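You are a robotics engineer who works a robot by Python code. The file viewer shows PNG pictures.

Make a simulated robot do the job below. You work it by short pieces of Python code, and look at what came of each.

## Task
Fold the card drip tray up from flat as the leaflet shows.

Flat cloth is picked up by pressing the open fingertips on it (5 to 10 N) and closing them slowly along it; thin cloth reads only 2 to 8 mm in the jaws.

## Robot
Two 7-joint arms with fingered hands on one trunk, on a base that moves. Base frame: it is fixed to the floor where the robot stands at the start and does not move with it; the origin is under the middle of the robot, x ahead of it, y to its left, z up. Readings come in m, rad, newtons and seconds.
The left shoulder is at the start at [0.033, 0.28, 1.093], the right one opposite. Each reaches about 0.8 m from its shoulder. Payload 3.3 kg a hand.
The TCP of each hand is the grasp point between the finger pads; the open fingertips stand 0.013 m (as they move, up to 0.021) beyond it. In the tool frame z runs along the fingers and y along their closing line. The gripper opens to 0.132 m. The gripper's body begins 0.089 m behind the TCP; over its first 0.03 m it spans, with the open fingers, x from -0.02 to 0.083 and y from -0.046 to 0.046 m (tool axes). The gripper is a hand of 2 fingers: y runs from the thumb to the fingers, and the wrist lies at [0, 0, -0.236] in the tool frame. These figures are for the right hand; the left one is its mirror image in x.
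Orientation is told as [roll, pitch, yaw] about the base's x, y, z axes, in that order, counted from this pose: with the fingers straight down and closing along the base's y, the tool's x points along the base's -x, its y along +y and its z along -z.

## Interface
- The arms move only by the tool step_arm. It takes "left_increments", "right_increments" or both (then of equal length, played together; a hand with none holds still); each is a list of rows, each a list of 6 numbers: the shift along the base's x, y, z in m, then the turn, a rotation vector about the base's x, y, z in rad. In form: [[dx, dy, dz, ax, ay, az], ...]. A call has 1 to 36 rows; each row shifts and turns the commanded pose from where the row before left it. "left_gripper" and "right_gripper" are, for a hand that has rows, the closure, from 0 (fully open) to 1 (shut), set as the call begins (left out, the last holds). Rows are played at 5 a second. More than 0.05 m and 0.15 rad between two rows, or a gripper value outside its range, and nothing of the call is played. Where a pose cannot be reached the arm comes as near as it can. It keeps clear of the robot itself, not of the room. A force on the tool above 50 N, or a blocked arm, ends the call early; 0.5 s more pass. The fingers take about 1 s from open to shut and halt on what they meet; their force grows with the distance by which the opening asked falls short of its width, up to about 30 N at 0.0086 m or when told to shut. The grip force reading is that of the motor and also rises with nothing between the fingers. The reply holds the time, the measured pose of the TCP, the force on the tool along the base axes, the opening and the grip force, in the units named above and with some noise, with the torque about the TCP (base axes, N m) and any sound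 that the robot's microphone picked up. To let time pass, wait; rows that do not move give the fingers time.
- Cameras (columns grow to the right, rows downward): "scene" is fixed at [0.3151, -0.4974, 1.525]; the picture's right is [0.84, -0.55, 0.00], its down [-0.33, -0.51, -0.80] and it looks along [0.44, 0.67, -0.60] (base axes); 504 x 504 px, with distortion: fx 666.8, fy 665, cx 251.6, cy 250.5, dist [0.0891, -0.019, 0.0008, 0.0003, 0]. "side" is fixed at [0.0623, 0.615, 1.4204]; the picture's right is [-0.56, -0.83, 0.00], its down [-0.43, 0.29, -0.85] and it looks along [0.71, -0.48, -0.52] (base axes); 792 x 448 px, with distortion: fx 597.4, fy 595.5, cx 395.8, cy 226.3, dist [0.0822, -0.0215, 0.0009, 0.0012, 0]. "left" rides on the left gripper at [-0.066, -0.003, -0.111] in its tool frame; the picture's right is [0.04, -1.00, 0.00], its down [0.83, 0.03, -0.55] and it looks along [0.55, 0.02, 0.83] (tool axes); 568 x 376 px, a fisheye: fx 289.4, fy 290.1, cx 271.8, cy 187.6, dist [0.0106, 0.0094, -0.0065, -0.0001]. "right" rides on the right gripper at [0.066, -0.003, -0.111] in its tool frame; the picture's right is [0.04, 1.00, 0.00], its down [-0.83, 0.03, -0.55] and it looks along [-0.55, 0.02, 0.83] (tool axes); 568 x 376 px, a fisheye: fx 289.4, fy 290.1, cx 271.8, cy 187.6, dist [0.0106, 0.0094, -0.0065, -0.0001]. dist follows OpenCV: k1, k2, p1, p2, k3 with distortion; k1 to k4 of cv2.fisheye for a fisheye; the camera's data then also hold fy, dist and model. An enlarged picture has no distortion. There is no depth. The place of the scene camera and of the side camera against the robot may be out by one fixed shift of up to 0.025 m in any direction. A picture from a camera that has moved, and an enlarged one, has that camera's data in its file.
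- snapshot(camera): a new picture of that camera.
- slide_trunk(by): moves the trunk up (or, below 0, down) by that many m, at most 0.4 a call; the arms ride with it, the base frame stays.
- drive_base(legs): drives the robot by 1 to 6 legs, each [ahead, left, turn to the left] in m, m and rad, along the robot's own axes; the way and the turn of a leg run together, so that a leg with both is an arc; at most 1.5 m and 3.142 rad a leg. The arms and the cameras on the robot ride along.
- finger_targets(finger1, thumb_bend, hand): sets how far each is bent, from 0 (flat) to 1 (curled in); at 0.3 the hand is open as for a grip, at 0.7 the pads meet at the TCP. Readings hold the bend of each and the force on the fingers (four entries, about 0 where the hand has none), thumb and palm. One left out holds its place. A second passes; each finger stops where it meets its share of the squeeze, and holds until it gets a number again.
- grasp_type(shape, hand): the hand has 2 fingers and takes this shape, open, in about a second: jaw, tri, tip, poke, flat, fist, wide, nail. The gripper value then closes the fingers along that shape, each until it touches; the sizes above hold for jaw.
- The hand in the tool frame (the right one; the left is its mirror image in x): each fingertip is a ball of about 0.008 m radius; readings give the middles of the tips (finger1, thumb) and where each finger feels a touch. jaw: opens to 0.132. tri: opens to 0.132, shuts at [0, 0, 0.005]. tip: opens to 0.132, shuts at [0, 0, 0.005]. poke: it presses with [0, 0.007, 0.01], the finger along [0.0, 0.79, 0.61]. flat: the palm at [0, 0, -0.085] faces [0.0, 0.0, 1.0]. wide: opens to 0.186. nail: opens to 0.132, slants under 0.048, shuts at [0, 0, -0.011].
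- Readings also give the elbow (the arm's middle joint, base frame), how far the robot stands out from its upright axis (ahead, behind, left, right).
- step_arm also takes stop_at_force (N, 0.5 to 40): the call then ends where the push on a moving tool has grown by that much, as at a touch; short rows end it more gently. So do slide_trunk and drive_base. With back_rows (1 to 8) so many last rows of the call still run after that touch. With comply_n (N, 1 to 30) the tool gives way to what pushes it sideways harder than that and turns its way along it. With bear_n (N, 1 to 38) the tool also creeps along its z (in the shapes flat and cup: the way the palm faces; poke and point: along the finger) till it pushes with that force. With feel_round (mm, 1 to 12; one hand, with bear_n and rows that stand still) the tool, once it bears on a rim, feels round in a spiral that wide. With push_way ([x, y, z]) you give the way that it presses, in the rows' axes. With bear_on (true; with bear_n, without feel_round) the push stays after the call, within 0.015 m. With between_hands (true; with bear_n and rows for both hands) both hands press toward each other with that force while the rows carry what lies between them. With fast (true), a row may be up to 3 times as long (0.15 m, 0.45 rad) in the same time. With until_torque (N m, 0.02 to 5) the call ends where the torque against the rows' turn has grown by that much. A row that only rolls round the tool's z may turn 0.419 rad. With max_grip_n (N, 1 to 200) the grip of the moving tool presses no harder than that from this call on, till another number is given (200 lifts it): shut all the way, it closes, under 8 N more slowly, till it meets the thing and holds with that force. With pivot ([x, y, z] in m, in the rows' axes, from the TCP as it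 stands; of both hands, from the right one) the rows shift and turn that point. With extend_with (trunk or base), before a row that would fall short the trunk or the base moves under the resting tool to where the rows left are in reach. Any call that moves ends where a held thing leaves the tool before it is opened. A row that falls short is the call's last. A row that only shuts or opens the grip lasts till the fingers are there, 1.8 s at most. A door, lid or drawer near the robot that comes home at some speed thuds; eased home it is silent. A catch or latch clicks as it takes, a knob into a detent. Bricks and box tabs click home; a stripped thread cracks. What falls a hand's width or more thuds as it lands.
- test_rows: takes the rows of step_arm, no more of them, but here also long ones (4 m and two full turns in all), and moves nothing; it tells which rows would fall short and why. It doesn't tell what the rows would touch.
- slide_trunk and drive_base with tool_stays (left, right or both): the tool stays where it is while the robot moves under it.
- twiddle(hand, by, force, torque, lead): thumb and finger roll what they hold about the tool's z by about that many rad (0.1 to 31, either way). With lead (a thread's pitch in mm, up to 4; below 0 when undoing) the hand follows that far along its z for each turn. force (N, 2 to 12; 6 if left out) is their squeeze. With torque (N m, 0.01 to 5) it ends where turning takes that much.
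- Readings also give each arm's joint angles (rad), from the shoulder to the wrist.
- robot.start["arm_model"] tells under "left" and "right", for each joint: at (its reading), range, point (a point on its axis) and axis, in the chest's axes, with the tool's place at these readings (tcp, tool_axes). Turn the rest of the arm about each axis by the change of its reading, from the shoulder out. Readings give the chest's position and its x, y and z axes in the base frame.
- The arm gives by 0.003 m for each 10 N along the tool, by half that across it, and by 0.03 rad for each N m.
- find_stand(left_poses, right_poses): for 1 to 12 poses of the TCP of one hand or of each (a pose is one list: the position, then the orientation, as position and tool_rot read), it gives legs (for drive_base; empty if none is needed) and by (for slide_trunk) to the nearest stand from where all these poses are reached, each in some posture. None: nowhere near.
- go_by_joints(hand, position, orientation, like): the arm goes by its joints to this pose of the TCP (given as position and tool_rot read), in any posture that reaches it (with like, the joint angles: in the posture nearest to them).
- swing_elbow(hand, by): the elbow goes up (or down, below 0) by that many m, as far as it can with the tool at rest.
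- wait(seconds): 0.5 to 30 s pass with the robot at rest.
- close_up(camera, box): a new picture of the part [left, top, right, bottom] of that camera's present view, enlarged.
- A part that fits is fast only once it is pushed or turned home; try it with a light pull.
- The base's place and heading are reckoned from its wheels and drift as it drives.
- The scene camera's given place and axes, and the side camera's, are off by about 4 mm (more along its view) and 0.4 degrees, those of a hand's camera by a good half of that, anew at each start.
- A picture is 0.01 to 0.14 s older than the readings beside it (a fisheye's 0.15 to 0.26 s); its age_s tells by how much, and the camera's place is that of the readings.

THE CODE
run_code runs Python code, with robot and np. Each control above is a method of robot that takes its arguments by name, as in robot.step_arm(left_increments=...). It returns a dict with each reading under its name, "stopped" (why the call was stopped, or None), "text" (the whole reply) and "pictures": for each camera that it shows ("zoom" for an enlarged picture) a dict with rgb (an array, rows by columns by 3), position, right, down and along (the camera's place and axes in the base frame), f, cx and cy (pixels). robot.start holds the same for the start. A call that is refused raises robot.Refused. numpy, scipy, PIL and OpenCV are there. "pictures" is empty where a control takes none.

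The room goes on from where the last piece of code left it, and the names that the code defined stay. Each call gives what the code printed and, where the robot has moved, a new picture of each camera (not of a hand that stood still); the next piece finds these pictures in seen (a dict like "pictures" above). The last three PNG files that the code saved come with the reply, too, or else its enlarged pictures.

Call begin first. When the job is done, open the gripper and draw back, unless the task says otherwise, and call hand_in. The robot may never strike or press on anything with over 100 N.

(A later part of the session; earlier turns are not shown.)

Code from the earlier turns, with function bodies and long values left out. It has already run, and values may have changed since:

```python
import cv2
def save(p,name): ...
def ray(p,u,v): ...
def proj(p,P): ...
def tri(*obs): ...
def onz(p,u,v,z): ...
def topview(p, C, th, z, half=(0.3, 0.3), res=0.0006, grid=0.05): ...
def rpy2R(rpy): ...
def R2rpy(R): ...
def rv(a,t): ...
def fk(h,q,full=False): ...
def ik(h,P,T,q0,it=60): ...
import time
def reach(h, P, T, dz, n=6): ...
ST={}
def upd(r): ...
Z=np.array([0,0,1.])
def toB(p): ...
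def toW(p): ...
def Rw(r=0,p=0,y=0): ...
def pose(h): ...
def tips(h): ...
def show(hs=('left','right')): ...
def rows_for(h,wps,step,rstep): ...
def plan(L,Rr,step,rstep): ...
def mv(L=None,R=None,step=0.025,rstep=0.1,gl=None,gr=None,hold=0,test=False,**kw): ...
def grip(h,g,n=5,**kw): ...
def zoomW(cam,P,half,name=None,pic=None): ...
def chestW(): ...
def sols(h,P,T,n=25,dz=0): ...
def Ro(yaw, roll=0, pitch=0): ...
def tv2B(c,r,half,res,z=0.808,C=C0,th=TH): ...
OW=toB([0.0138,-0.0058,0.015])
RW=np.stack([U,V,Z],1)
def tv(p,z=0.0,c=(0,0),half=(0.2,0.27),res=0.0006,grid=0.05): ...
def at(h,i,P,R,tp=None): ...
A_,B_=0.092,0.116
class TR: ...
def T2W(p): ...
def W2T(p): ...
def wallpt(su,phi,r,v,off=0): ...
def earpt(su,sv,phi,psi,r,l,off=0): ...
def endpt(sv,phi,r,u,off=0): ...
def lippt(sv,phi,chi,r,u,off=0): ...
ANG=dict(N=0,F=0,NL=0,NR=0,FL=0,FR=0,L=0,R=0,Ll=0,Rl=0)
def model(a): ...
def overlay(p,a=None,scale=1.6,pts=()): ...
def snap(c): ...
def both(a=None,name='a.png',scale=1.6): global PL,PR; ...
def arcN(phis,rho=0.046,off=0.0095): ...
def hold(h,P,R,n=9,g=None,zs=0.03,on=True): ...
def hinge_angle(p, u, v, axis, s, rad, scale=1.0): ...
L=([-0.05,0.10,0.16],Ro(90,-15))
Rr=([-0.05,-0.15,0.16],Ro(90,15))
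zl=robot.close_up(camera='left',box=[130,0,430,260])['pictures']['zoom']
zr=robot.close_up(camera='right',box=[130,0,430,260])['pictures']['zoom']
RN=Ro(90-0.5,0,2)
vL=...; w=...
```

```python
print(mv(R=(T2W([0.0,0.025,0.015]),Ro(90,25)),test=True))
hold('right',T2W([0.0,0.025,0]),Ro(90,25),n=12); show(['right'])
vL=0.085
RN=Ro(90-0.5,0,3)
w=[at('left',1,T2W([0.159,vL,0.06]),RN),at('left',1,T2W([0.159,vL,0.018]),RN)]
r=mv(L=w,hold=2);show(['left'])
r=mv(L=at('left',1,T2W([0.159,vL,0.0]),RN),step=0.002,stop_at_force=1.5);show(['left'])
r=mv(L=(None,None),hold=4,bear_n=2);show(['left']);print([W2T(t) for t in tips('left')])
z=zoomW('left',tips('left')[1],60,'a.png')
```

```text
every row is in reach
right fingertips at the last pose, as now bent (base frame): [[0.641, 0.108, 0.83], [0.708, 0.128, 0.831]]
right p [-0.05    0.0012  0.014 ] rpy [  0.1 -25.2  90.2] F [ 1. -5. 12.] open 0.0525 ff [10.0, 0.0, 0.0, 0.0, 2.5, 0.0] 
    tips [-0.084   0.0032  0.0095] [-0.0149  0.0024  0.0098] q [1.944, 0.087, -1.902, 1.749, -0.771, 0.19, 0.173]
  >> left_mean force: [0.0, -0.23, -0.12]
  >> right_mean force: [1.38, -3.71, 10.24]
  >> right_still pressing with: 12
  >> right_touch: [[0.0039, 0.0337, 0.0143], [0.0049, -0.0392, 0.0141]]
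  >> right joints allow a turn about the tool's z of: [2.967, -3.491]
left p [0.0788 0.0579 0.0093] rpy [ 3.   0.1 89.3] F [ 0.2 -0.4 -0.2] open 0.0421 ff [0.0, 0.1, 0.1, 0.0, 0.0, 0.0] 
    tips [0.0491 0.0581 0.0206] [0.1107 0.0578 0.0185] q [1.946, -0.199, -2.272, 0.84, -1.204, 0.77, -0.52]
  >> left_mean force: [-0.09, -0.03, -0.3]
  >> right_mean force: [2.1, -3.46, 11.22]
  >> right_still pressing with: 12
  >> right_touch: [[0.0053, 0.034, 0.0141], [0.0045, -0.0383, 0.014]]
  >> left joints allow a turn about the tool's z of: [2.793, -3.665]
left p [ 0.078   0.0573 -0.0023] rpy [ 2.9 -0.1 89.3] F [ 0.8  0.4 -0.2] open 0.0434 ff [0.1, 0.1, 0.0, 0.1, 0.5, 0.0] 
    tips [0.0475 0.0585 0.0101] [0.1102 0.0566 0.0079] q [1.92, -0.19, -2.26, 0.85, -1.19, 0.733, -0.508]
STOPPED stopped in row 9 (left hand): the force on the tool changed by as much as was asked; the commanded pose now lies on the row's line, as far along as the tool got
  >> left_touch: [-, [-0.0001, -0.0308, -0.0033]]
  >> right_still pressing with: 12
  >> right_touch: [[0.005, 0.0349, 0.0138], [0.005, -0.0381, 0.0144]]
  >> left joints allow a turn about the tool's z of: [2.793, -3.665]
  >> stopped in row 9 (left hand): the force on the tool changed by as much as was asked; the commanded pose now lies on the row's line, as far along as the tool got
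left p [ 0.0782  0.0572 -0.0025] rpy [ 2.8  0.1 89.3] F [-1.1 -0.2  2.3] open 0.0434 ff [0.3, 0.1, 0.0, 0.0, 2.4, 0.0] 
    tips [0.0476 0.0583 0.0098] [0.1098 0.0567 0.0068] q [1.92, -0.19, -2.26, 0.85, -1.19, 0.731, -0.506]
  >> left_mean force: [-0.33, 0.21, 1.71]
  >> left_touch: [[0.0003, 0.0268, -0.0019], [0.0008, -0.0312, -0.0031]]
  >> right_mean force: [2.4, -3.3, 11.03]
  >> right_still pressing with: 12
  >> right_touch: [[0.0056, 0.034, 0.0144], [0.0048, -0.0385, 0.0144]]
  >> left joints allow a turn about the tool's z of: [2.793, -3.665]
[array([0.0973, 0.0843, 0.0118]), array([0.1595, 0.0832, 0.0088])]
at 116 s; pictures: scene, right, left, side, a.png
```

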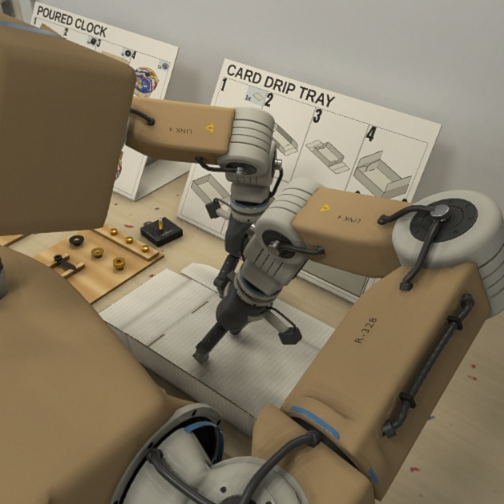

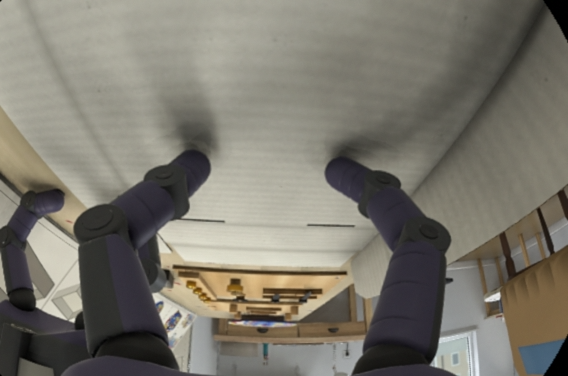

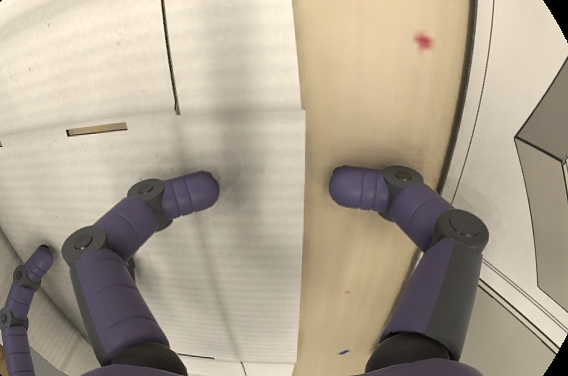

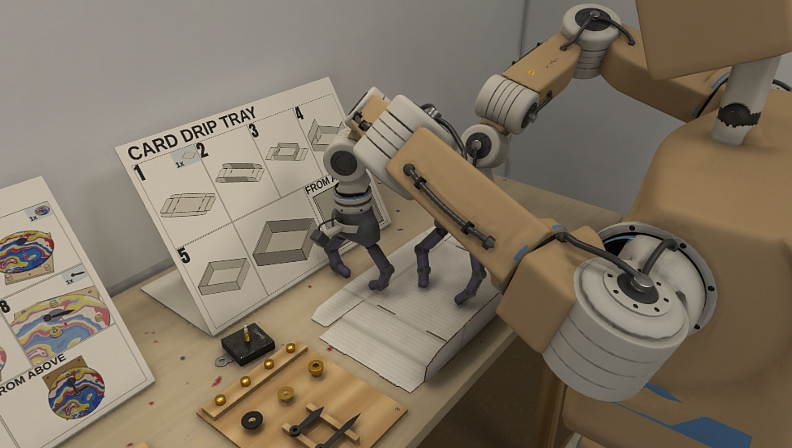

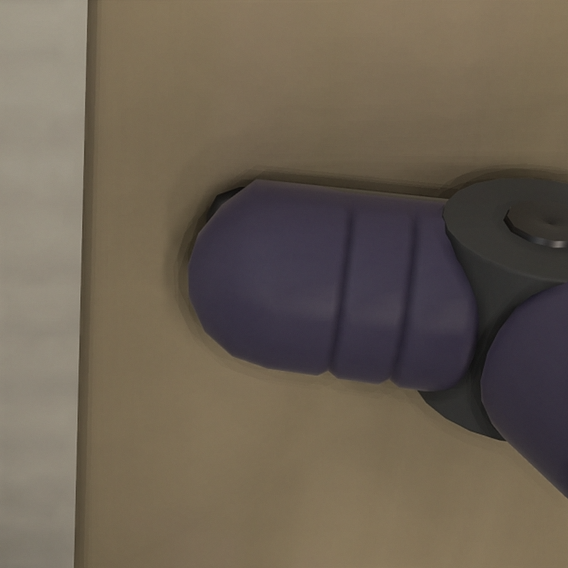

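```python
def touch(h):
    return ST.get(h+'_touch') if (h+'_touch') in ST['text'] else None
def brief(h):
    m=[l for l in ST['text'].split('\n') if l.startswith(h+'_touch') or 'sound' in l or 'heard' in l]
    F=ST.get(h+'_mean force') if (h+'_mean force') in ST['text'] else ST[h+'_wrist_force']
    print(h,*[W2T(t) for t in tips(h)],'F',(RW.T@np.array(F)).round(1),ST[h+'_finger forces'][0],ST[h+'_finger forces'][4],m,ST['stopped'] or '')
ims=[]
for i in range(4):
    r=mv(L=(pose('left')[0]+[-0.0035,0,0],None),step=0.002,hold=2,bear_n=2);brief('left')
    ims.append(cv2.resize(zoomW('left',tips('left')[1],60)['rgb'],(400,400)))
save(np.hstack(ims),'a.png')
```

```text
left [0.0966 0.0839 0.0092] [0.1569 0.0835 0.0067] F [ 0.9 -0.2  2.4] 0.1 2.3 ['left_touch: [-, [0.0004, -0.0318, -0.003]]'] 
left [0.0923 0.084  0.0109] [0.1527 0.0836 0.0084] F [ 1.  -0.3  2.7] 0.1 3.2 ['left_touch: [-, [0.0003, -0.0305, -0.0028]]'] 
left [0.0881 0.0837 0.0114] [0.1481 0.0838 0.0078] F [1.3 0.3 3.6] 0.0 2.4 ['left_touch: [-, [-0.0005, -0.0287, -0.0017]]'] 
left [0.0841 0.0845 0.0123] [0.1451 0.0835 0.0087] F [ 1.8 -0.6  2. ] 0.0 1.2 ['left_touch: [-, [0.0021, -0.0273, -0.0018]]']
at 121 s; pictures: scene, left, side, a.png
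```

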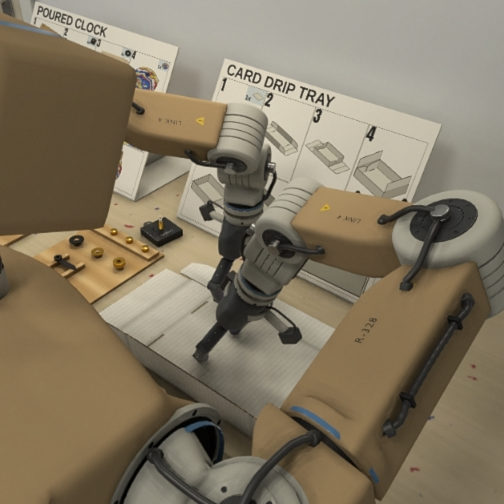

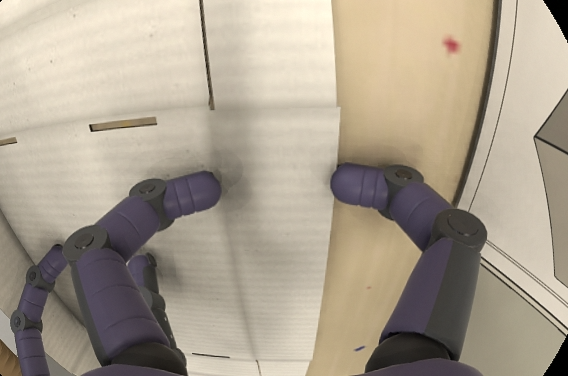

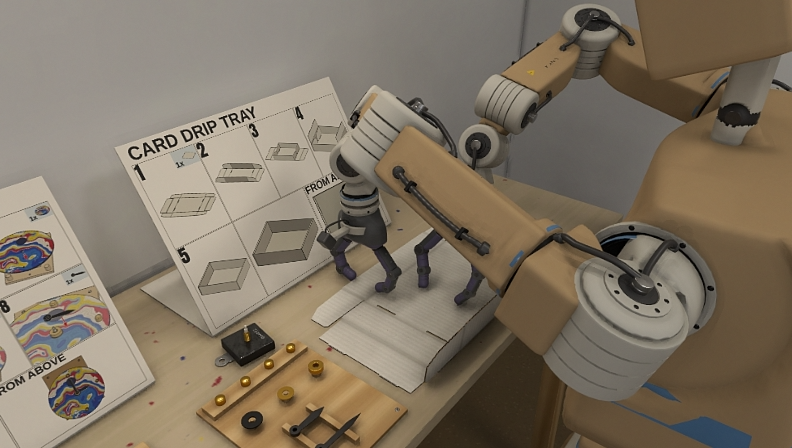

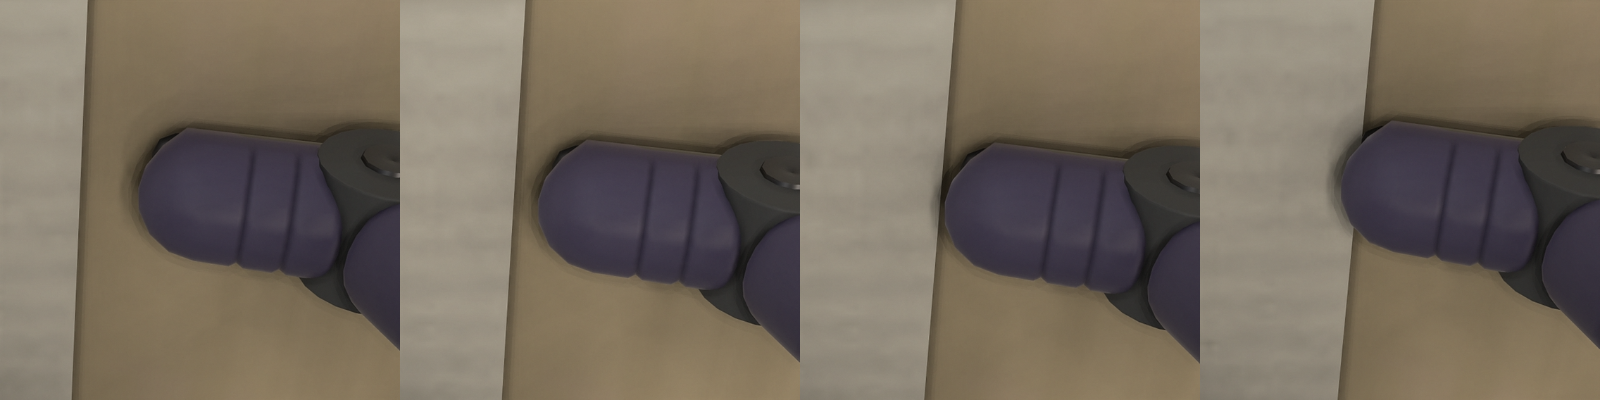

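```python
ims=[]
def zz(cam,P,half=60,n=400): return cv2.resize(zoomW(cam,P,half)['rgb'],(n,n))
for i in range(2):
    r=mv(L=(pose('left')[0]+[-0.0018,0,0],None),step=0.002,hold=2,bear_n=2);brief('left')
    ims.append(zz('left',tips('left')[1]))
for i in range(2):
    r=mv(L=(pose('left')[0]+[-0.001,0,0.004],None),step=0.002,hold=2);brief('left')
    ims.append(zz('left',tips('left')[1]))
save(np.hstack(ims),'a.png')
z=zoomW('right',tips('left')[1],50,'b.png')
```

```text
left [0.0837 0.0845 0.0118] [0.1447 0.0837 0.0082] F [2.9 0.3 2.3] 0.1 4.6 ['left_touch: [-, [-0.0002, -0.0282, -0.0023]]'] 
left [0.0824 0.0851 0.012 ] [0.1449 0.0849 0.0076] F [5.1 1.3 2.2] 0.0 6.5 ['left_touch: [-, [0.0001, -0.0283, -0.0012]]'] 
left [0.0813 0.0824 0.0142] [0.1417 0.0822 0.0128] F [ 1.6  0.4 -0.4] 0.0 0.0 [] 
left [0.0807 0.0848 0.0172] [0.1411 0.0846 0.0158] F [-0.2  0.1  0.4] 0.1 0.1 []
at 126 s; pictures: scene, left, side, a.png, b.png
```

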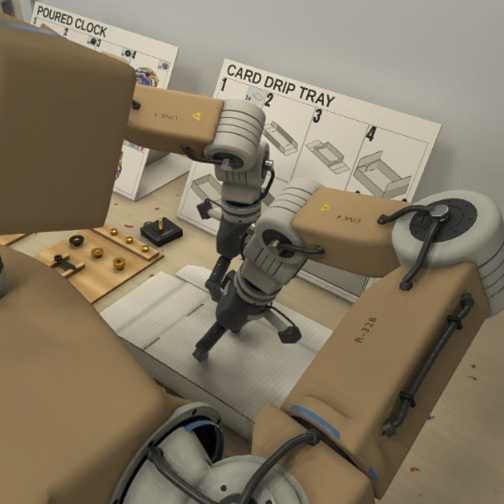

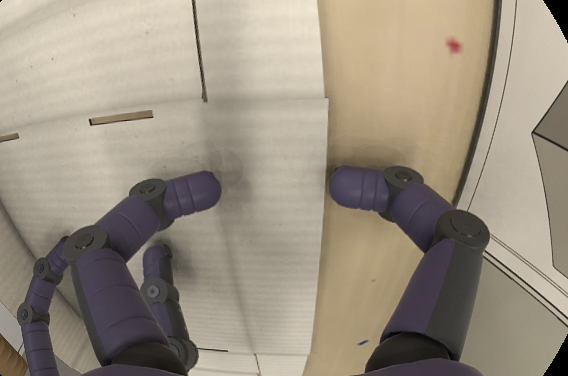

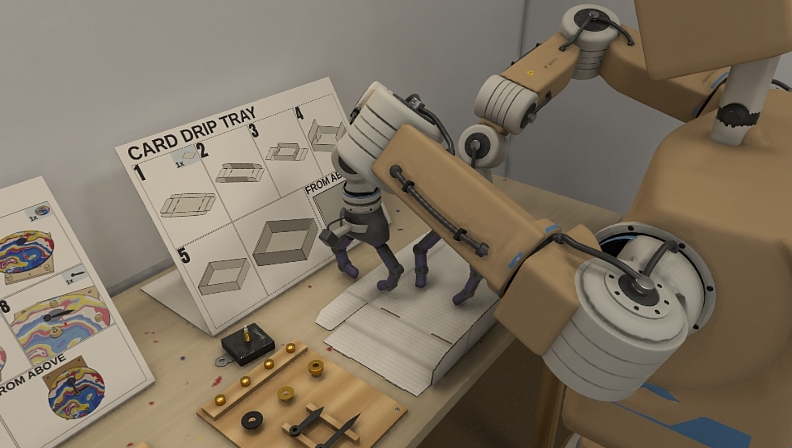

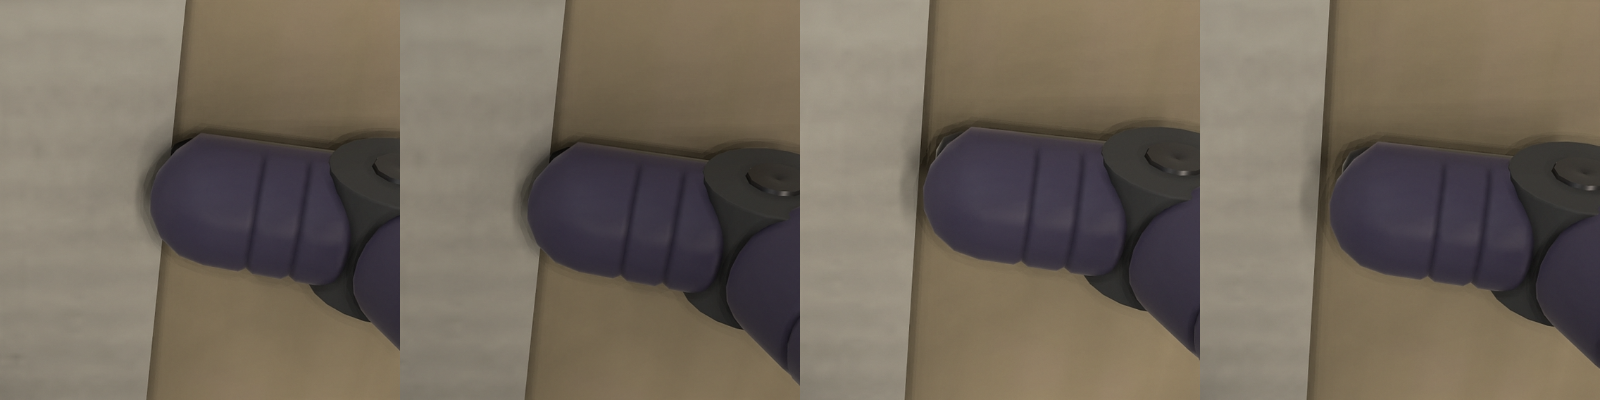

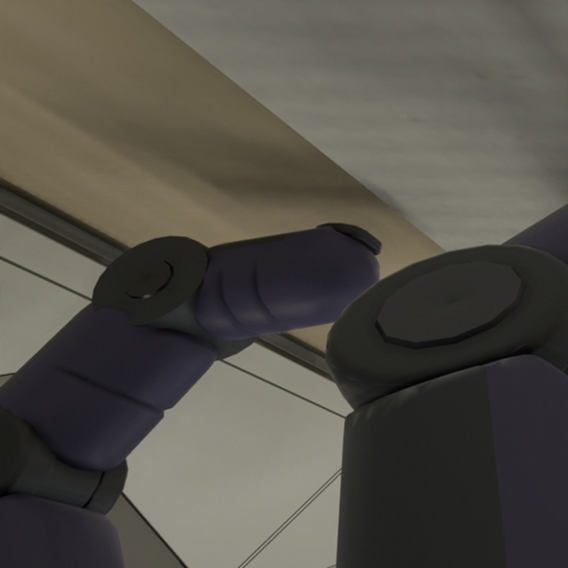

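```python
r=mv(L=(pose('left')[0]+[0,0,0.05],None),R=(pose('right')[0]+[0,0,0.05],None),step=0.012)
def hover(du=0.0,z=0.15,dv=0.125,lean=15):
    return mv((T2W([du,dv,z]),Ro(90,-lean)),(T2W([du,-dv,z]),Ro(90,lean)),hold=3)
r=hover()
from scipy.ndimage import map_coordinates, gaussian_filter
from scipy.optimize import minimize
def fitpose(pics,rng_=(0.02,0.02,6),slots=None,zc=0.001):
    # pics: list of (picture, sv) ; finds the dark slots
    data=[]
    for p,svs in pics:
        g=p['rgb'].astype(np.float32)[...,2]
        bg=cv2.medianBlur(p['rgb'][...,2],21).astype(np.float32)
        data.append((p,np.clip((bg-g)/(bg+10),0,0.5),svs))
    def pts(sv,x):
        out=[];neg=[]
        for su in(1,-1):
            for u in np.linspace(0.032,0.066,12): out.append((su*u,sv*0.1118,zc))
            for u in (0.027,0.029,0.069,0.071): neg.append((su*u,sv*0.1118,zc))
        Rz=rv(Z,np.radians(TR.yaw+x[2]))
        f=lambda L:(np.array(L)@Rz.T+TR.c+[x[0],x[1],0])@RW.T+OW
        return f(out),f(neg)
    def mk(sig):
        D=[(p,gaussian_filter(d,sig),s) for p,d,s in data]
        def cost(x):
            c=0
            for p,d,svs in D:
                for sv in svs:
                    a,b=pts(sv,x);qa=proj(p,a);qb=proj(p,b)
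                    c-=map_coordinates(d,qa[:,::-1].T,order=1).mean()-0.4*map_coordinates(d,qb[:,::-1].T,order=1).mean()
            return c
        return cost
    c=mk(3)
    G=[(a,b,y) for a in np.arange(-rng_[0],rng_[0]+1e-6,0.005) for b in np.arange(-rng_[1],rng_[1]+1e-6,0.002) for y in np.arange(-rng_[2],rng_[2]+1e-6,1.5)]
    x=np.array(min(G,key=c));sc=np.array([0.002,0.002,1.0])
    for sig in(3,1.2):
        c=mk(sig);o=minimize(lambda y:c(y*sc),x/sc,method='Nelder-Mead',options=dict(initial_simplex=np.vstack([x/sc,x/sc+np.eye(3)*0.7]),xatol=0.02,fatol=1e-5));x=o.x*sc
    TR.c=TR.c+[x[0],x[1],0];TR.yaw+=x[2];print('fit',x,'->',TR.c,round(TR.yaw,2),round(o.fun,3))
def survey(a=None,fit=True,**kw):
    global zl,zr
    zl=robot.close_up(camera='left',box=[110,0,450,260])['pictures']['zoom']
    zr=robot.close_up(camera='right',box=[110,0,450,260])['pictures']['zoom']
    if fit:fitpose([(zl,[1]),(zr,[-1])],**kw)
    save(np.hstack([overlay(zl,a,1.3),overlay(zr,a,1.3)]),'a.png')
ANG['N']=86
t0=time.time();survey();print(time.time()-t0)
```

```text
fit [-0.0091  0.0048  0.5981] -> [-0.0596 -0.0202 -0.002 ] 0.05 -0.401
5.6852734088897705
at 131 s; pictures: scene, right, left, side, a.png
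```

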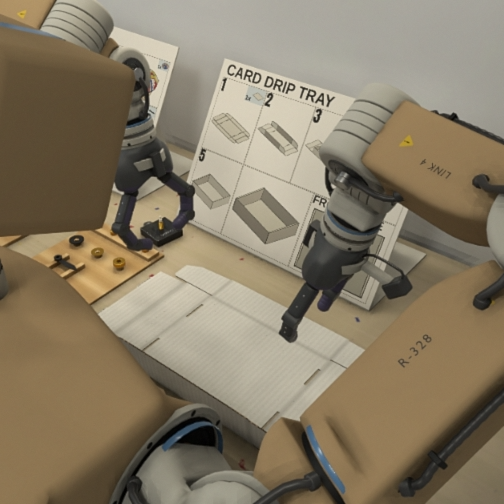

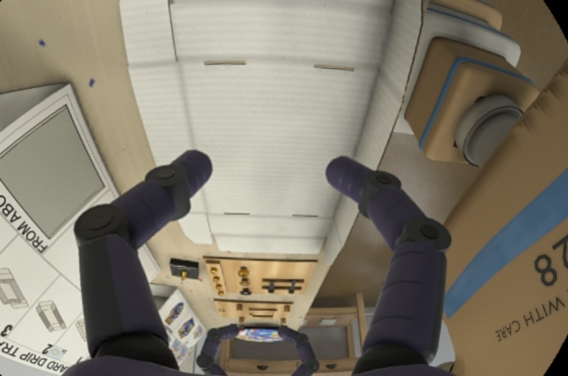

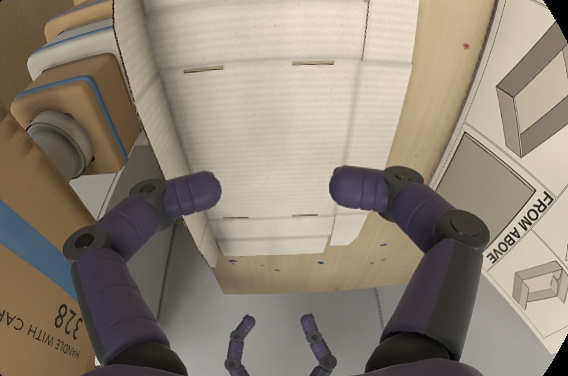

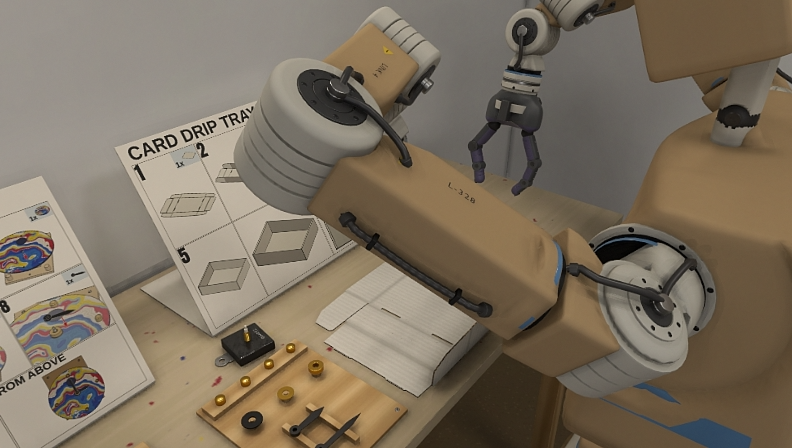

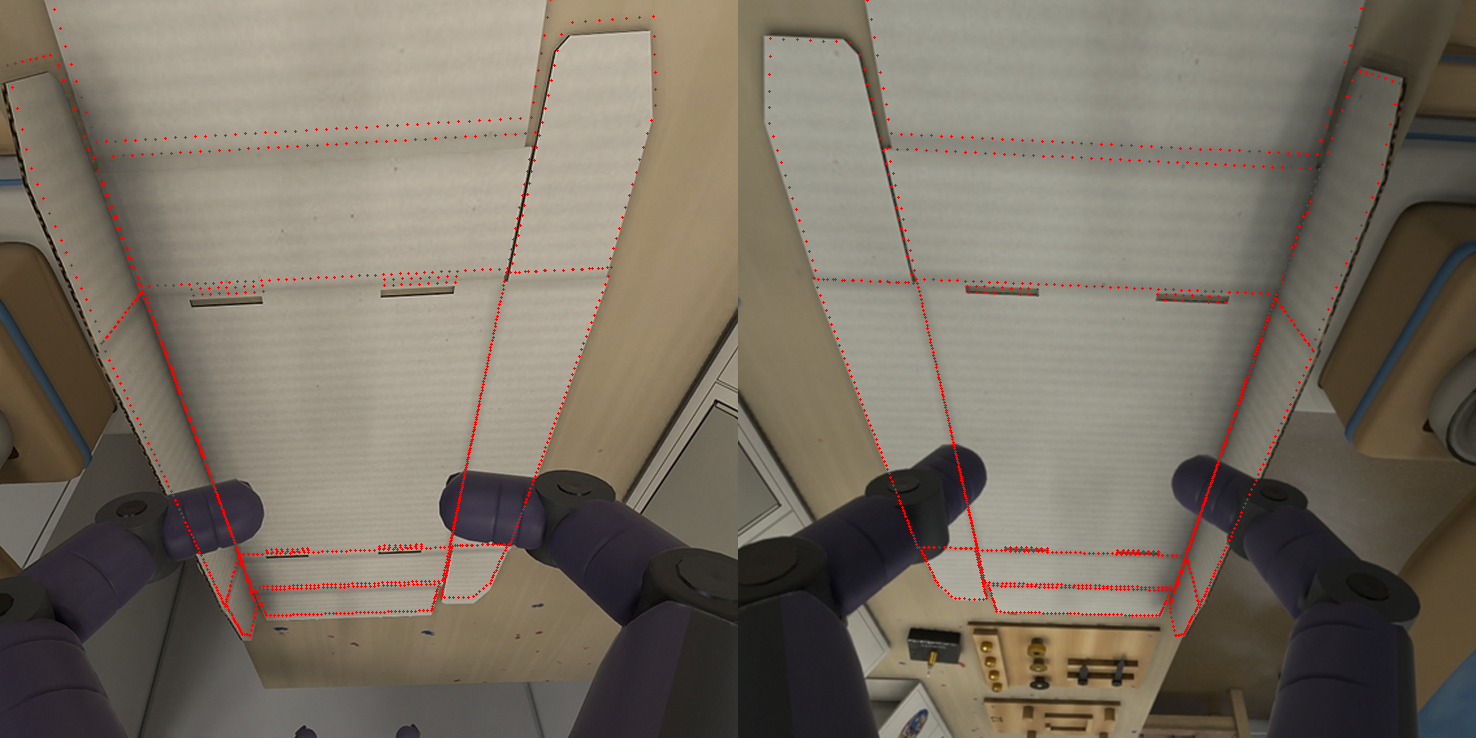

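```python
TR.c[1]=-0.022;ANG['N']=82
def tiltpose(P,R,ang,lift=0):
    # rock about the near crease, far side up
    piv=T2W([-A_,0,0]);ax=rv(Z,np.radians(TR.yaw))@np.array([0,1,0]);Q=rv(ax,np.radians(-ang))
    return (piv+Q@(P-piv)+[0,0,lift],Q@R)
for roll in(25,40,55):
  for v in(-0.02,-0.05):
    Rg=Ro(90,roll,-6);Pg=T2W(wallpt(-1,82,0.036,v))
    w=[(Pg+[0,0,0.07],Rg),(Pg,Rg),tiltpose(Pg,Rg,10),tiltpose(Pg,Rg,20)]
    print(roll,v,mv(R=w,test=True).split('\n')[0])
```

```text
25 -0.02 right hand would fall short: row 13, 14 (row 13: the arm would meet the robot's body; short by 0.003 m and 0.07 rad; the last pose is in reach with the trunk moved by 0.15 m; with extend_with the robot looks for a place from which the rows are in reach)
25 -0.05 right hand would fall short: row 11, 12, 13 (row 11: joint 4 at its end (1 is at the shoulder); short by 0.003 m and 0.087 rad; the last pose is in reach with the trunk moved by 0.15 m; with extend_with the robot looks for a place from which the rows are in reach)
40 -0.02 right hand would fall short: row 12, 13, 14 (row 12: joint 4 at its end (1 is at the shoulder); short by 0.004 m and 0.087 rad; the last pose is in reach with the trunk moved by 0.1 m; with extend_with the robot looks for a place from which the rows are in reach)
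40 -0.05 right hand would fall short: row 6, 10, 11, 12, 13 (row 6: joint 4 at its end (1 is at the shoulder); short by 0.007 m and 0.017 rad; the last pose is in reach with the trunk moved by 0.1 m; with extend_with the robot looks for a place from which the rows are in reach)
55 -0.02 right hand would fall short: row 8, 14, 15 (row 8: joint 4 at its end (1 is at the shoulder); short by 0.009 m and 0.035 rad; the last pose is in reach with the trunk moved by 0.05 m; with extend_with the robot looks for a place from which the rows are in reach)
55 -0.05 right hand would fall short: row 8, 13, 14, 15 (row 8: joint 4 at its end (1 is at the shoulder); short by 0.016 m and 0.087 rad; the last pose is in reach with the trunk moved by 0.05 m; with extend_with the robot looks for a place from which the rows are in reach)
at 131 s; pictures: scene, side
```

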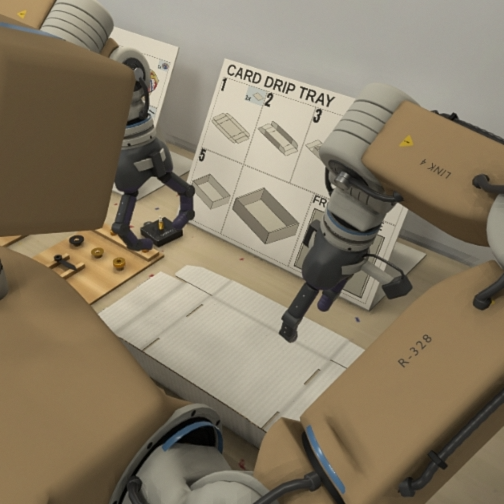

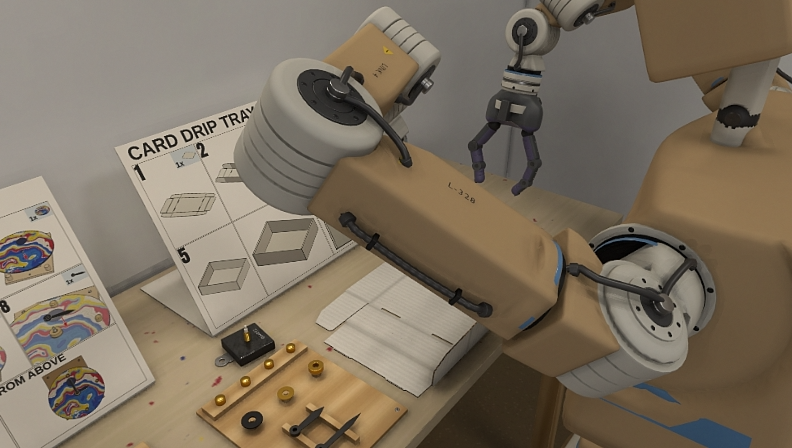

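```python
r=upd(robot.slide_trunk(by=0.10,tool_stays='both'));print(chestW()[0])
ims=[]
r=upd(robot.grasp_type(shape='poke',hand='left'));print(ST['left_fingertips'],ST['left_bend']);ims.append(snap('left')['rgb'])
r=upd(robot.grasp_type(shape='nail',hand='left'));grip('left',0.66,n=7);print(ST['left_fingertips'],ST['left_bend'])
r=upd(robot.finger_targets(finger1=0.0,hand='left'));print(ST['left_fingertips'],ST['left_bend'],ST['left_shape']);ims.append(snap('left')['rgb'])
r=upd(robot.finger_targets(thumb_bend=0.8,hand='left'));print(ST['left_fingertips'],ST['left_bend']);ims.append(snap('left')['rgb'])
r=upd(robot.finger_targets(thumb_bend=0.7,hand='left'));print(ST['left_fingertips'],ST['left_bend']);ims.append(snap('left')['rgb'])
save(np.vstack([np.hstack(ims[:2]),np.hstack(ims[2:])]),'a.png')
```

```text
[-0.4006 -0.0383  0.3664]
[[0.0001, 0.0098, -0.0304], [0.0008, 0.002, 0.0039]] [0.8, 0.33]
[[0.0002, 0.0299, -0.0103], [-0.0003, -0.0311, -0.0122]] [0.61, 0.41]
[[-0.0001, 0.0835, -0.0023], [0.0, -0.0313, -0.0118]] [0.22, 0.4] fingers
[[0.0, 0.1029, -0.0132], [-0.0009, 0.0051, -0.0043]] [0.01, 0.78]
[[0.0, 0.1029, -0.0132], [0.0007, -0.0083, 0.0037]] [0.01, 0.7]
at 142 s; pictures: scene, left, side, a.png
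```

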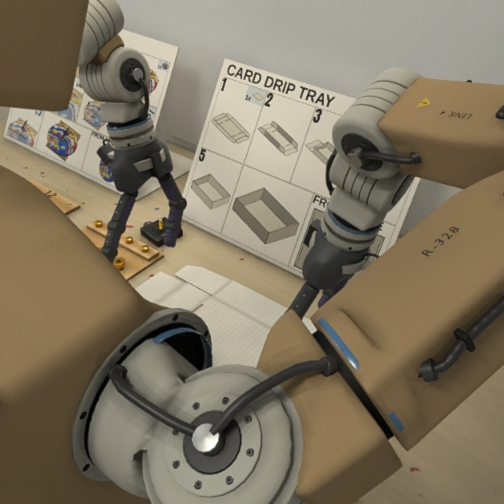

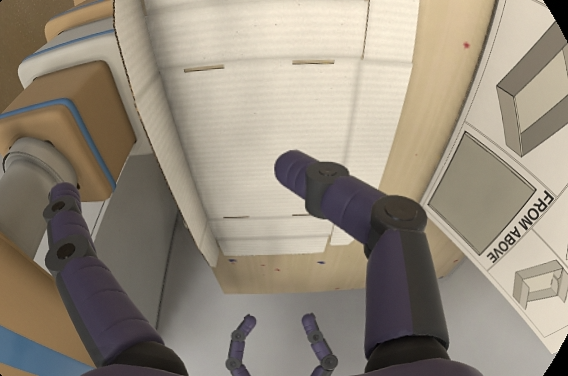

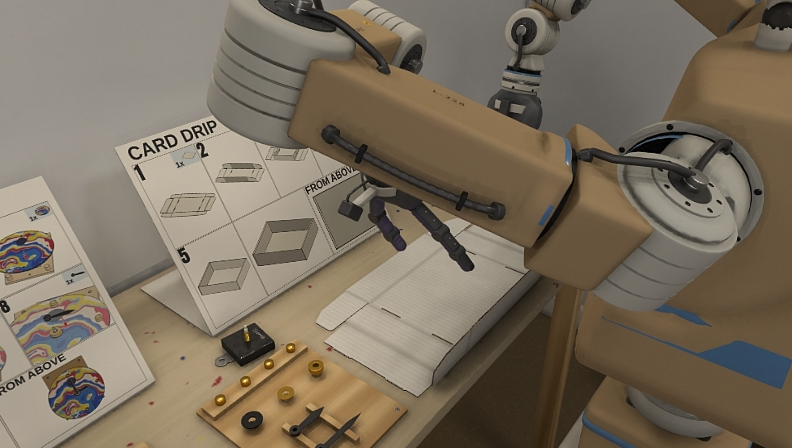

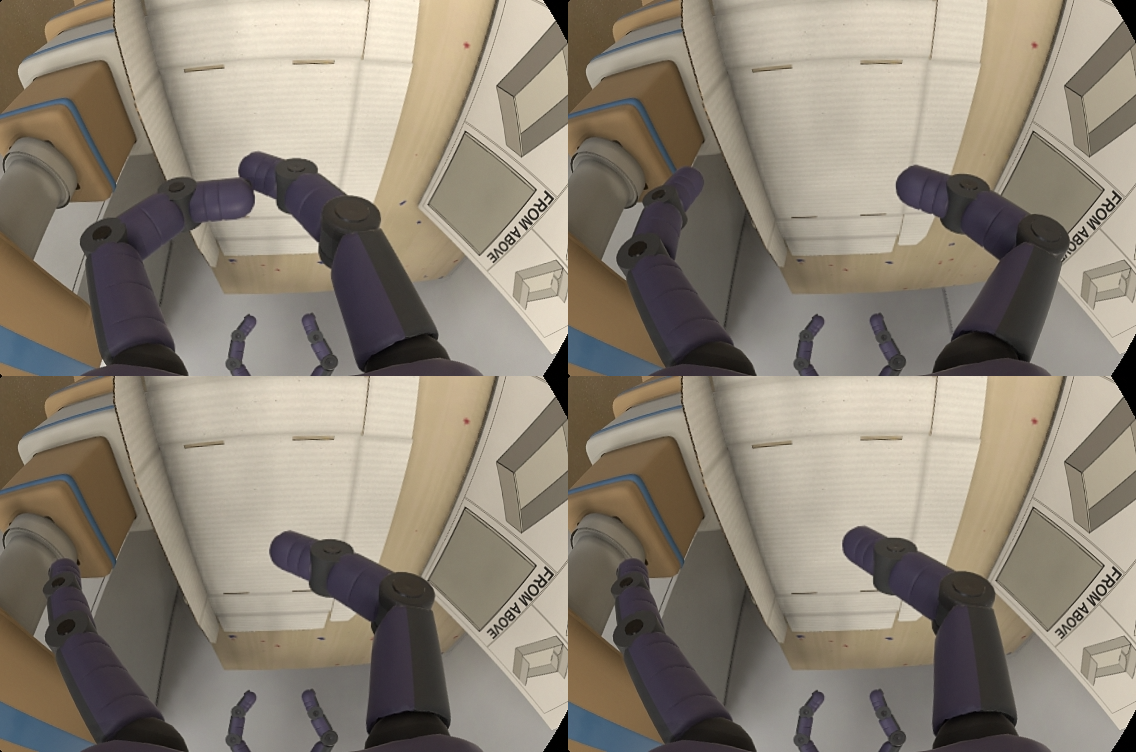

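```python
def hookshape(h,which='thumb',g=0.66):
    upd(robot.grasp_type(shape='nail',hand=h));upd(robot.wait(seconds=1));grip(h,g,n=10)
    upd(robot.finger_targets(**{('finger1' if which=='thumb' else 'thumb_bend'):1.0},hand=h));upd(robot.wait(seconds=1))
    print(ST[h+'_fingertips'],ST[h+'_bend'])
hookshape('left')
save(snap('left'),'a.png')
for roll in(-15,-25):
  for vL in(0.03,0.05):
    RN=Ro(90,roll,0)
    w=[at('left',1,T2W([0.160,vL,0.07]),RN),at('left',1,T2W([0.160,vL,0.012]),RN),at('left',1,T2W([0.135,vL,0.012]),RN)]
    print(roll,vL,mv(L=w,test=True).split('\n')[0])
for roll in(25,40):
  for v in(-0.0,-0.03):
    Rg=Ro(90,roll,-6);Pg=T2W(wallpt(-1,82,0.036,v))
    w=[(Pg+[0,0,0.07],Rg),(Pg,Rg),tiltpose(Pg,Rg,10),tiltpose(Pg,Rg,20)]
    print(roll,v,mv(R=w,test=True).split('\n')[0])
```

```text
[[0.0, -0.0218, -0.0437], [0.0001, -0.032, -0.0108]] [1.0, 0.4]
-15 0.03 every row is in reach
-15 0.05 every row is in reach
-25 0.03 every row is in reach
-25 0.05 every row is in reach
25 -0.0 right hand would fall short: row 14 (row 14: the arm would meet the robot's body; short by 0.002 m and 0.07 rad; the last pose is in reach with the trunk moved by 0.05 m; with extend_with the robot looks for a place from which the rows are in reach)
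25 -0.03 right hand would fall short: row 13 (row 13: the arm would meet the robot's body; short by 0.002 m and 0.052 rad; the last pose is in reach with the trunk moved by 0.05 m; with extend_with the robot looks for a place from which the rows are in reach)
40 -0.0 every row is in reach
40 -0.03 every row is in reach
at 150 s; pictures: scene, left, side, a.png
```

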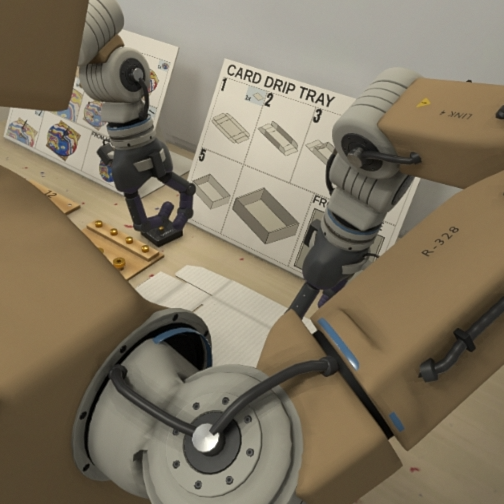

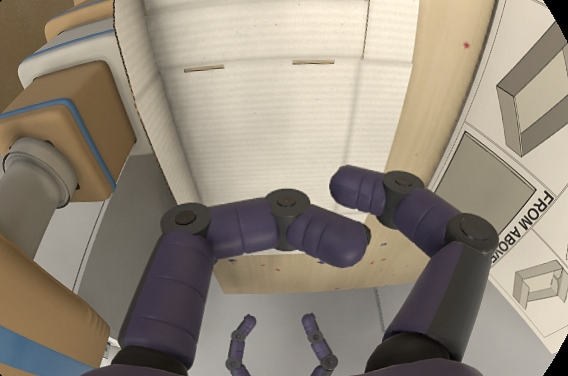

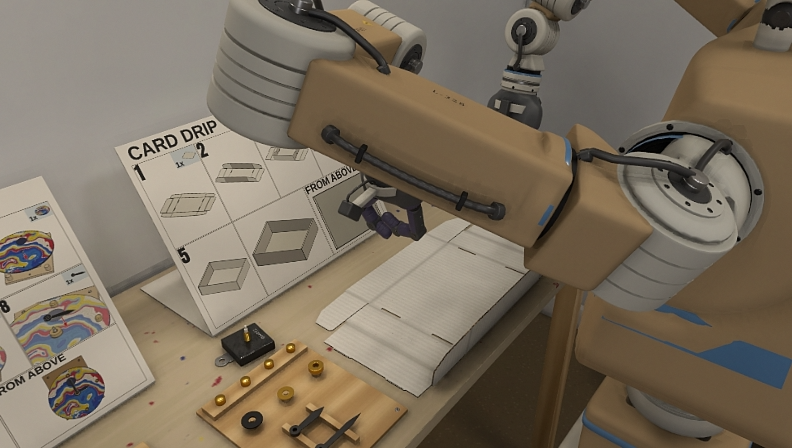

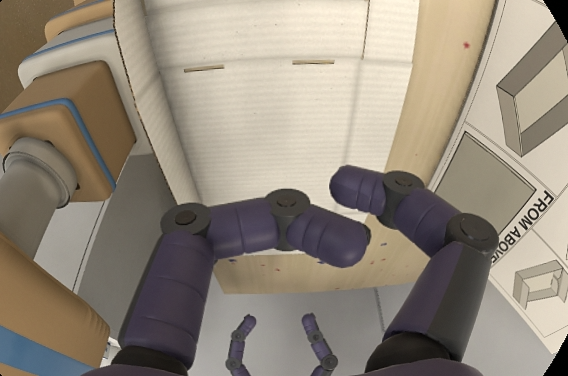

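```python
vL=0.04;RN=Ro(90,-20,5)
r=mv(L=at('left',1,T2W([0.165,vL,0.08]),RN))
Rg=Ro(90,33,-5);Pg=T2W(wallpt(-1,83,0.040,-0.005))
w=[(Pg+[0,0,0.06],Rg),(Pg,Rg)]
print(mv(R=w+[tiltpose(Pg,Rg,10),tiltpose(Pg,Rg,17)],test=True))
r=mv(R=w[0],gr=0.7,hold=3);r=mv(R=w[1],step=0.01,stop_at_force=3);show(['right'])
r=grip('right',1.0,n=8,max_grip_n=12);show(['right'])
r=mv(R=[tiltpose(Pg,Rg,5),tiltpose(Pg,Rg,10)],step=0.004,rstep=0.03,hold=2);show()
both()
```

```text
every row is in reach
right fingertips at the last pose, as now bent (base frame): [[0.539, 0.049, 0.841], [0.601, 0.067, 0.868]]
right p [-0.1582 -0.0272  0.0383] rpy [ -6.3 -32.7  93.7] F [-1.1  1.   0.3] open 0.0408 ff [0.1, 0.0, 0.0, 0.1, 0.1, 0.1] 
    tips [-0.1844 -0.0248  0.0316] [-0.1303 -0.025   0.0378] q [1.644, 0.229, -2.011, 2.231, -0.634, -0.463, 0.143]
  >> right joints allow a turn about the tool's z of: [2.967, -3.142]
right p [-0.1581 -0.0271  0.0384] rpy [ -6.2 -32.7  93.6] F [0.  0.7 0. ] open 0.0005 ff [10.2, 0.0, 0.1, 0.0, 10.2, 0.0] 
    tips [-0.1626 -0.0242  0.0343] [-0.1501 -0.0251  0.0351] q [1.644, 0.229, -2.011, 2.231, -0.634, -0.461, 0.145]
  >> left_mean force: [0.11, -0.02, 0.03]
  >> right_mean force: [0.02, 0.0, 0.01]
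  >> right_touch: [[-0.0004, -0.0003, 0.0038], [-0.0005, -0.0015, 0.0041]]
  >> right joints allow a turn about the tool's z of: [2.967, -3.142]
left p [0.0724 0.0142 0.07  ] rpy [ 5.7 20.3 92. ] F [-0.4  0.5  0.6] open 0.0188 ff [0.1, 0.1, 0.0, 0.0, 0.0, 0.1] 
    tips [0.0979 0.0294 0.1088] [0.1052 0.0179 0.0771] q [1.752, 0.035, -2.061, 0.974, -0.937, 0.648, -0.424]
right p [-0.1623 -0.0268  0.0366] rpy [-17.7 -31.9  99.6] F [ 0.7 -0.9  1.2] open 0.0006 ff [10.5, 0.0, 0.1, 0.0, 10.4, 0.0] 
    tips [-0.166  -0.024   0.0318] [-0.1539 -0.0248  0.0348] q [1.62, 0.147, -2.047, 2.323, -0.684, -0.756, 0.187]
  >> left_mean force: [0.21, -0.06, -0.18]
  >> right_mean force: [0.31, -0.14, 0.12]
  >> right_touch: [[0.0005, 0.0009, 0.0045], [-0.0006, -0.0022, 0.0039]]
  >> right joints allow a turn about the tool's z of: [2.793, -3.142]
at 162 s; pictures: scene, right, left, side, a.png
```

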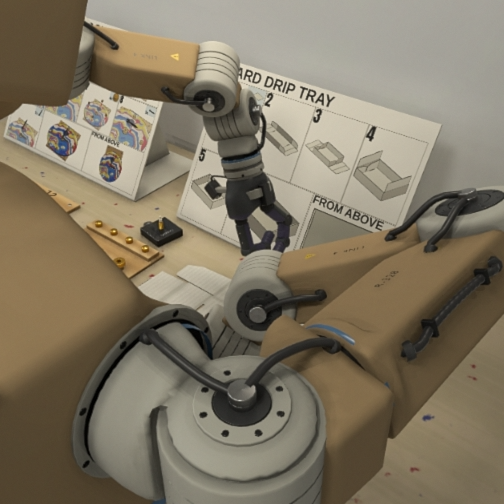

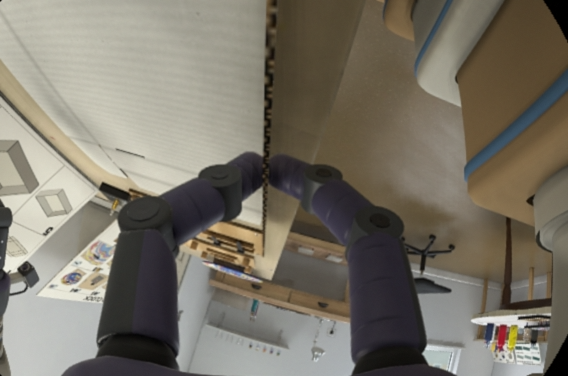

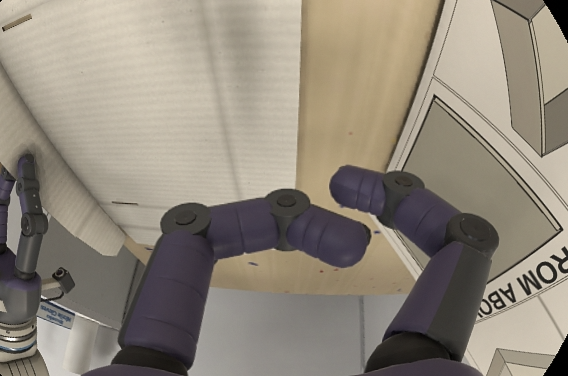

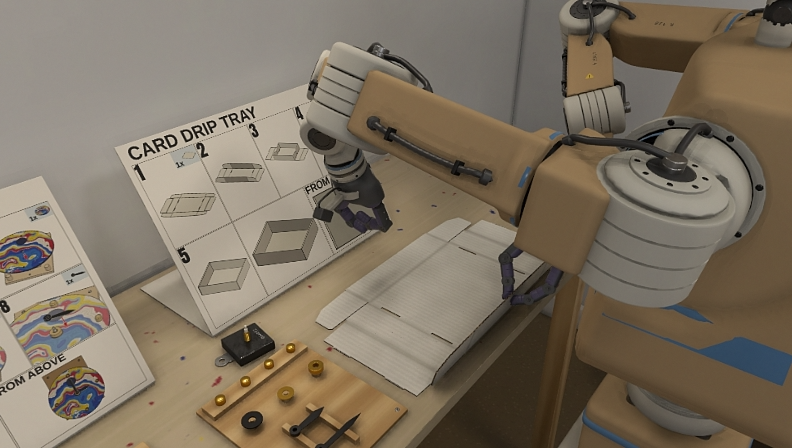

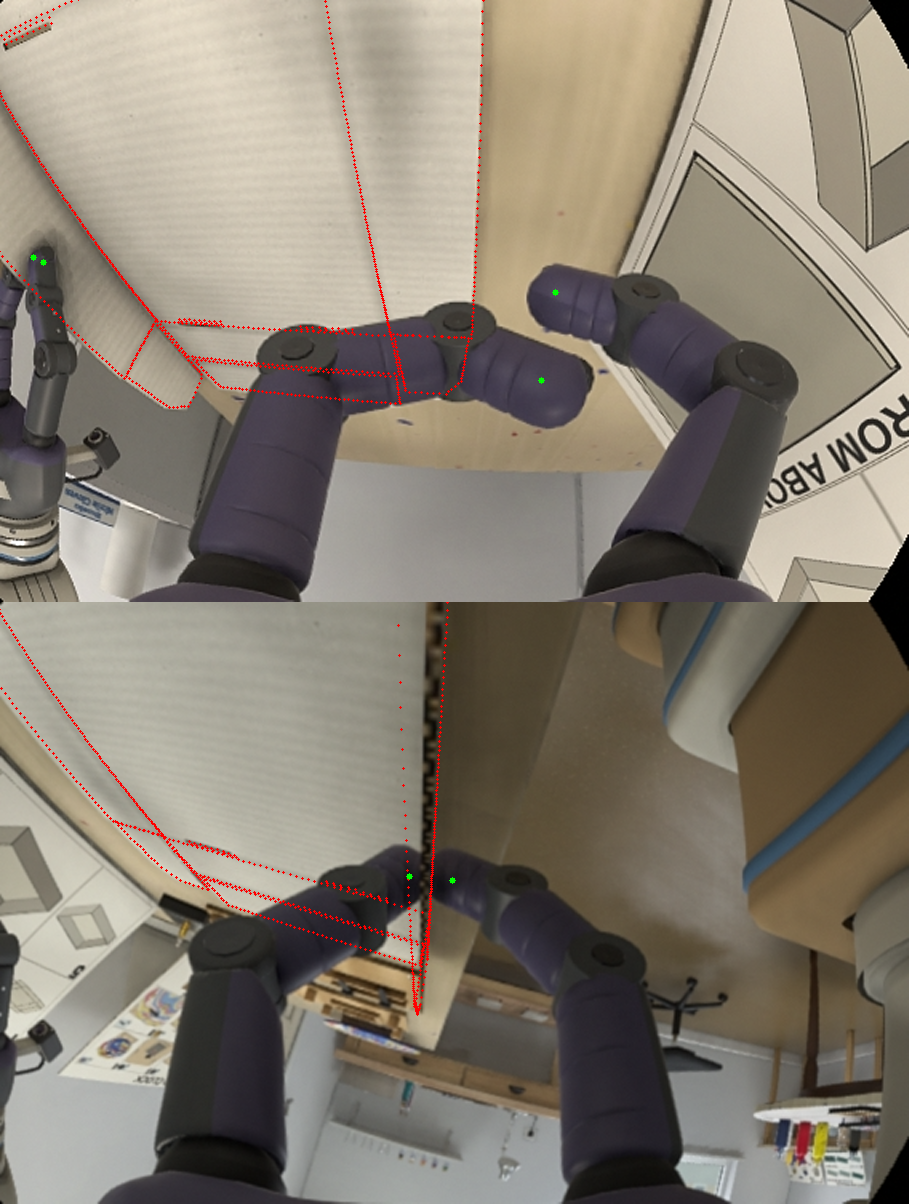

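```python
r=grip('right',1.0,n=4,max_grip_n=24);brief('right')
r=mv(R=(pose('right')[0]+[0,0,-0.004],None),step=0.001,stop_at_force=3);brief('right')
r=mv(R=(None,None),hold=2);brief('right')
P_,R_=pose('right')
r=mv(R=[tiltpose(P_,R_,4),tiltpose(P_,R_,8)],step=0.002,rstep=0.03,hold=3);brief('right');show(['right'])
both(dict(N=70))
```

```text
right [-0.1066 -0.0018  0.0342] [-0.0952 -0.0022  0.038 ] F [ 0.1  0.1 -0. ] 21.1 21.0 ['right_touch: [[-0.0006, -0.0005, 0.0035], [0.0002, -0.0021, 0.0032]]'] 
right [-0.1065 -0.0022  0.0335] [-0.0951 -0.0025  0.0374] F [-1.   1.1  0.5] 21.1 21.5 ['right_touch: [[0.0001, 0.0003, 0.0039], [-0.0002, -0.0027, 0.0035]]'] stopped in row 4 (right hand): the force on the tool changed by as much as was asked; the commanded pose now lies on the row's line, as far along as the tool got
right [-0.1065 -0.0021  0.0336] [-0.0951 -0.0025  0.0374] F [ 0.3 -0.1  0.4] 21.0 21.5 ['right_touch: [[-0.0005, 0.0004, 0.0036], [-0.0002, -0.0017, 0.0033]]'] 
right [-0.1099 -0.0032  0.0304] [-0.0991 -0.0036  0.0357] F [-0.   0.1  0.3] 21.3 21.3 ['right_touch: [[0.0, 0.0, 0.0037], [-0.0008, -0.0016, 0.0023]]'] 
right p [-0.1664 -0.0282  0.0336] rpy [-26.8 -30.4 104.5] F [0.7 0.1 0.9] open 0.0002 ff [21.3, 0.0, 0.0, 0.0, 21.3, 0.1] 
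    tips [-0.1694 -0.0253  0.0284] [-0.1587 -0.0257  0.0337] q [1.597, 0.037, -2.098, 2.372, -0.771, -0.995, 0.286]
  >> left_mean force: [0.02, -0.15, -0.02]
  >> right_mean force: [-0.05, 0.04, 0.29]
  >> right_touch: [[0.0, 0.0, 0.0037], [-0.0008, -0.0016, 0.0023]]
  >> right joints allow a turn about the tool's z of: [2.618, -3.316]
at 167 s; pictures: scene, right, side, a.png
```

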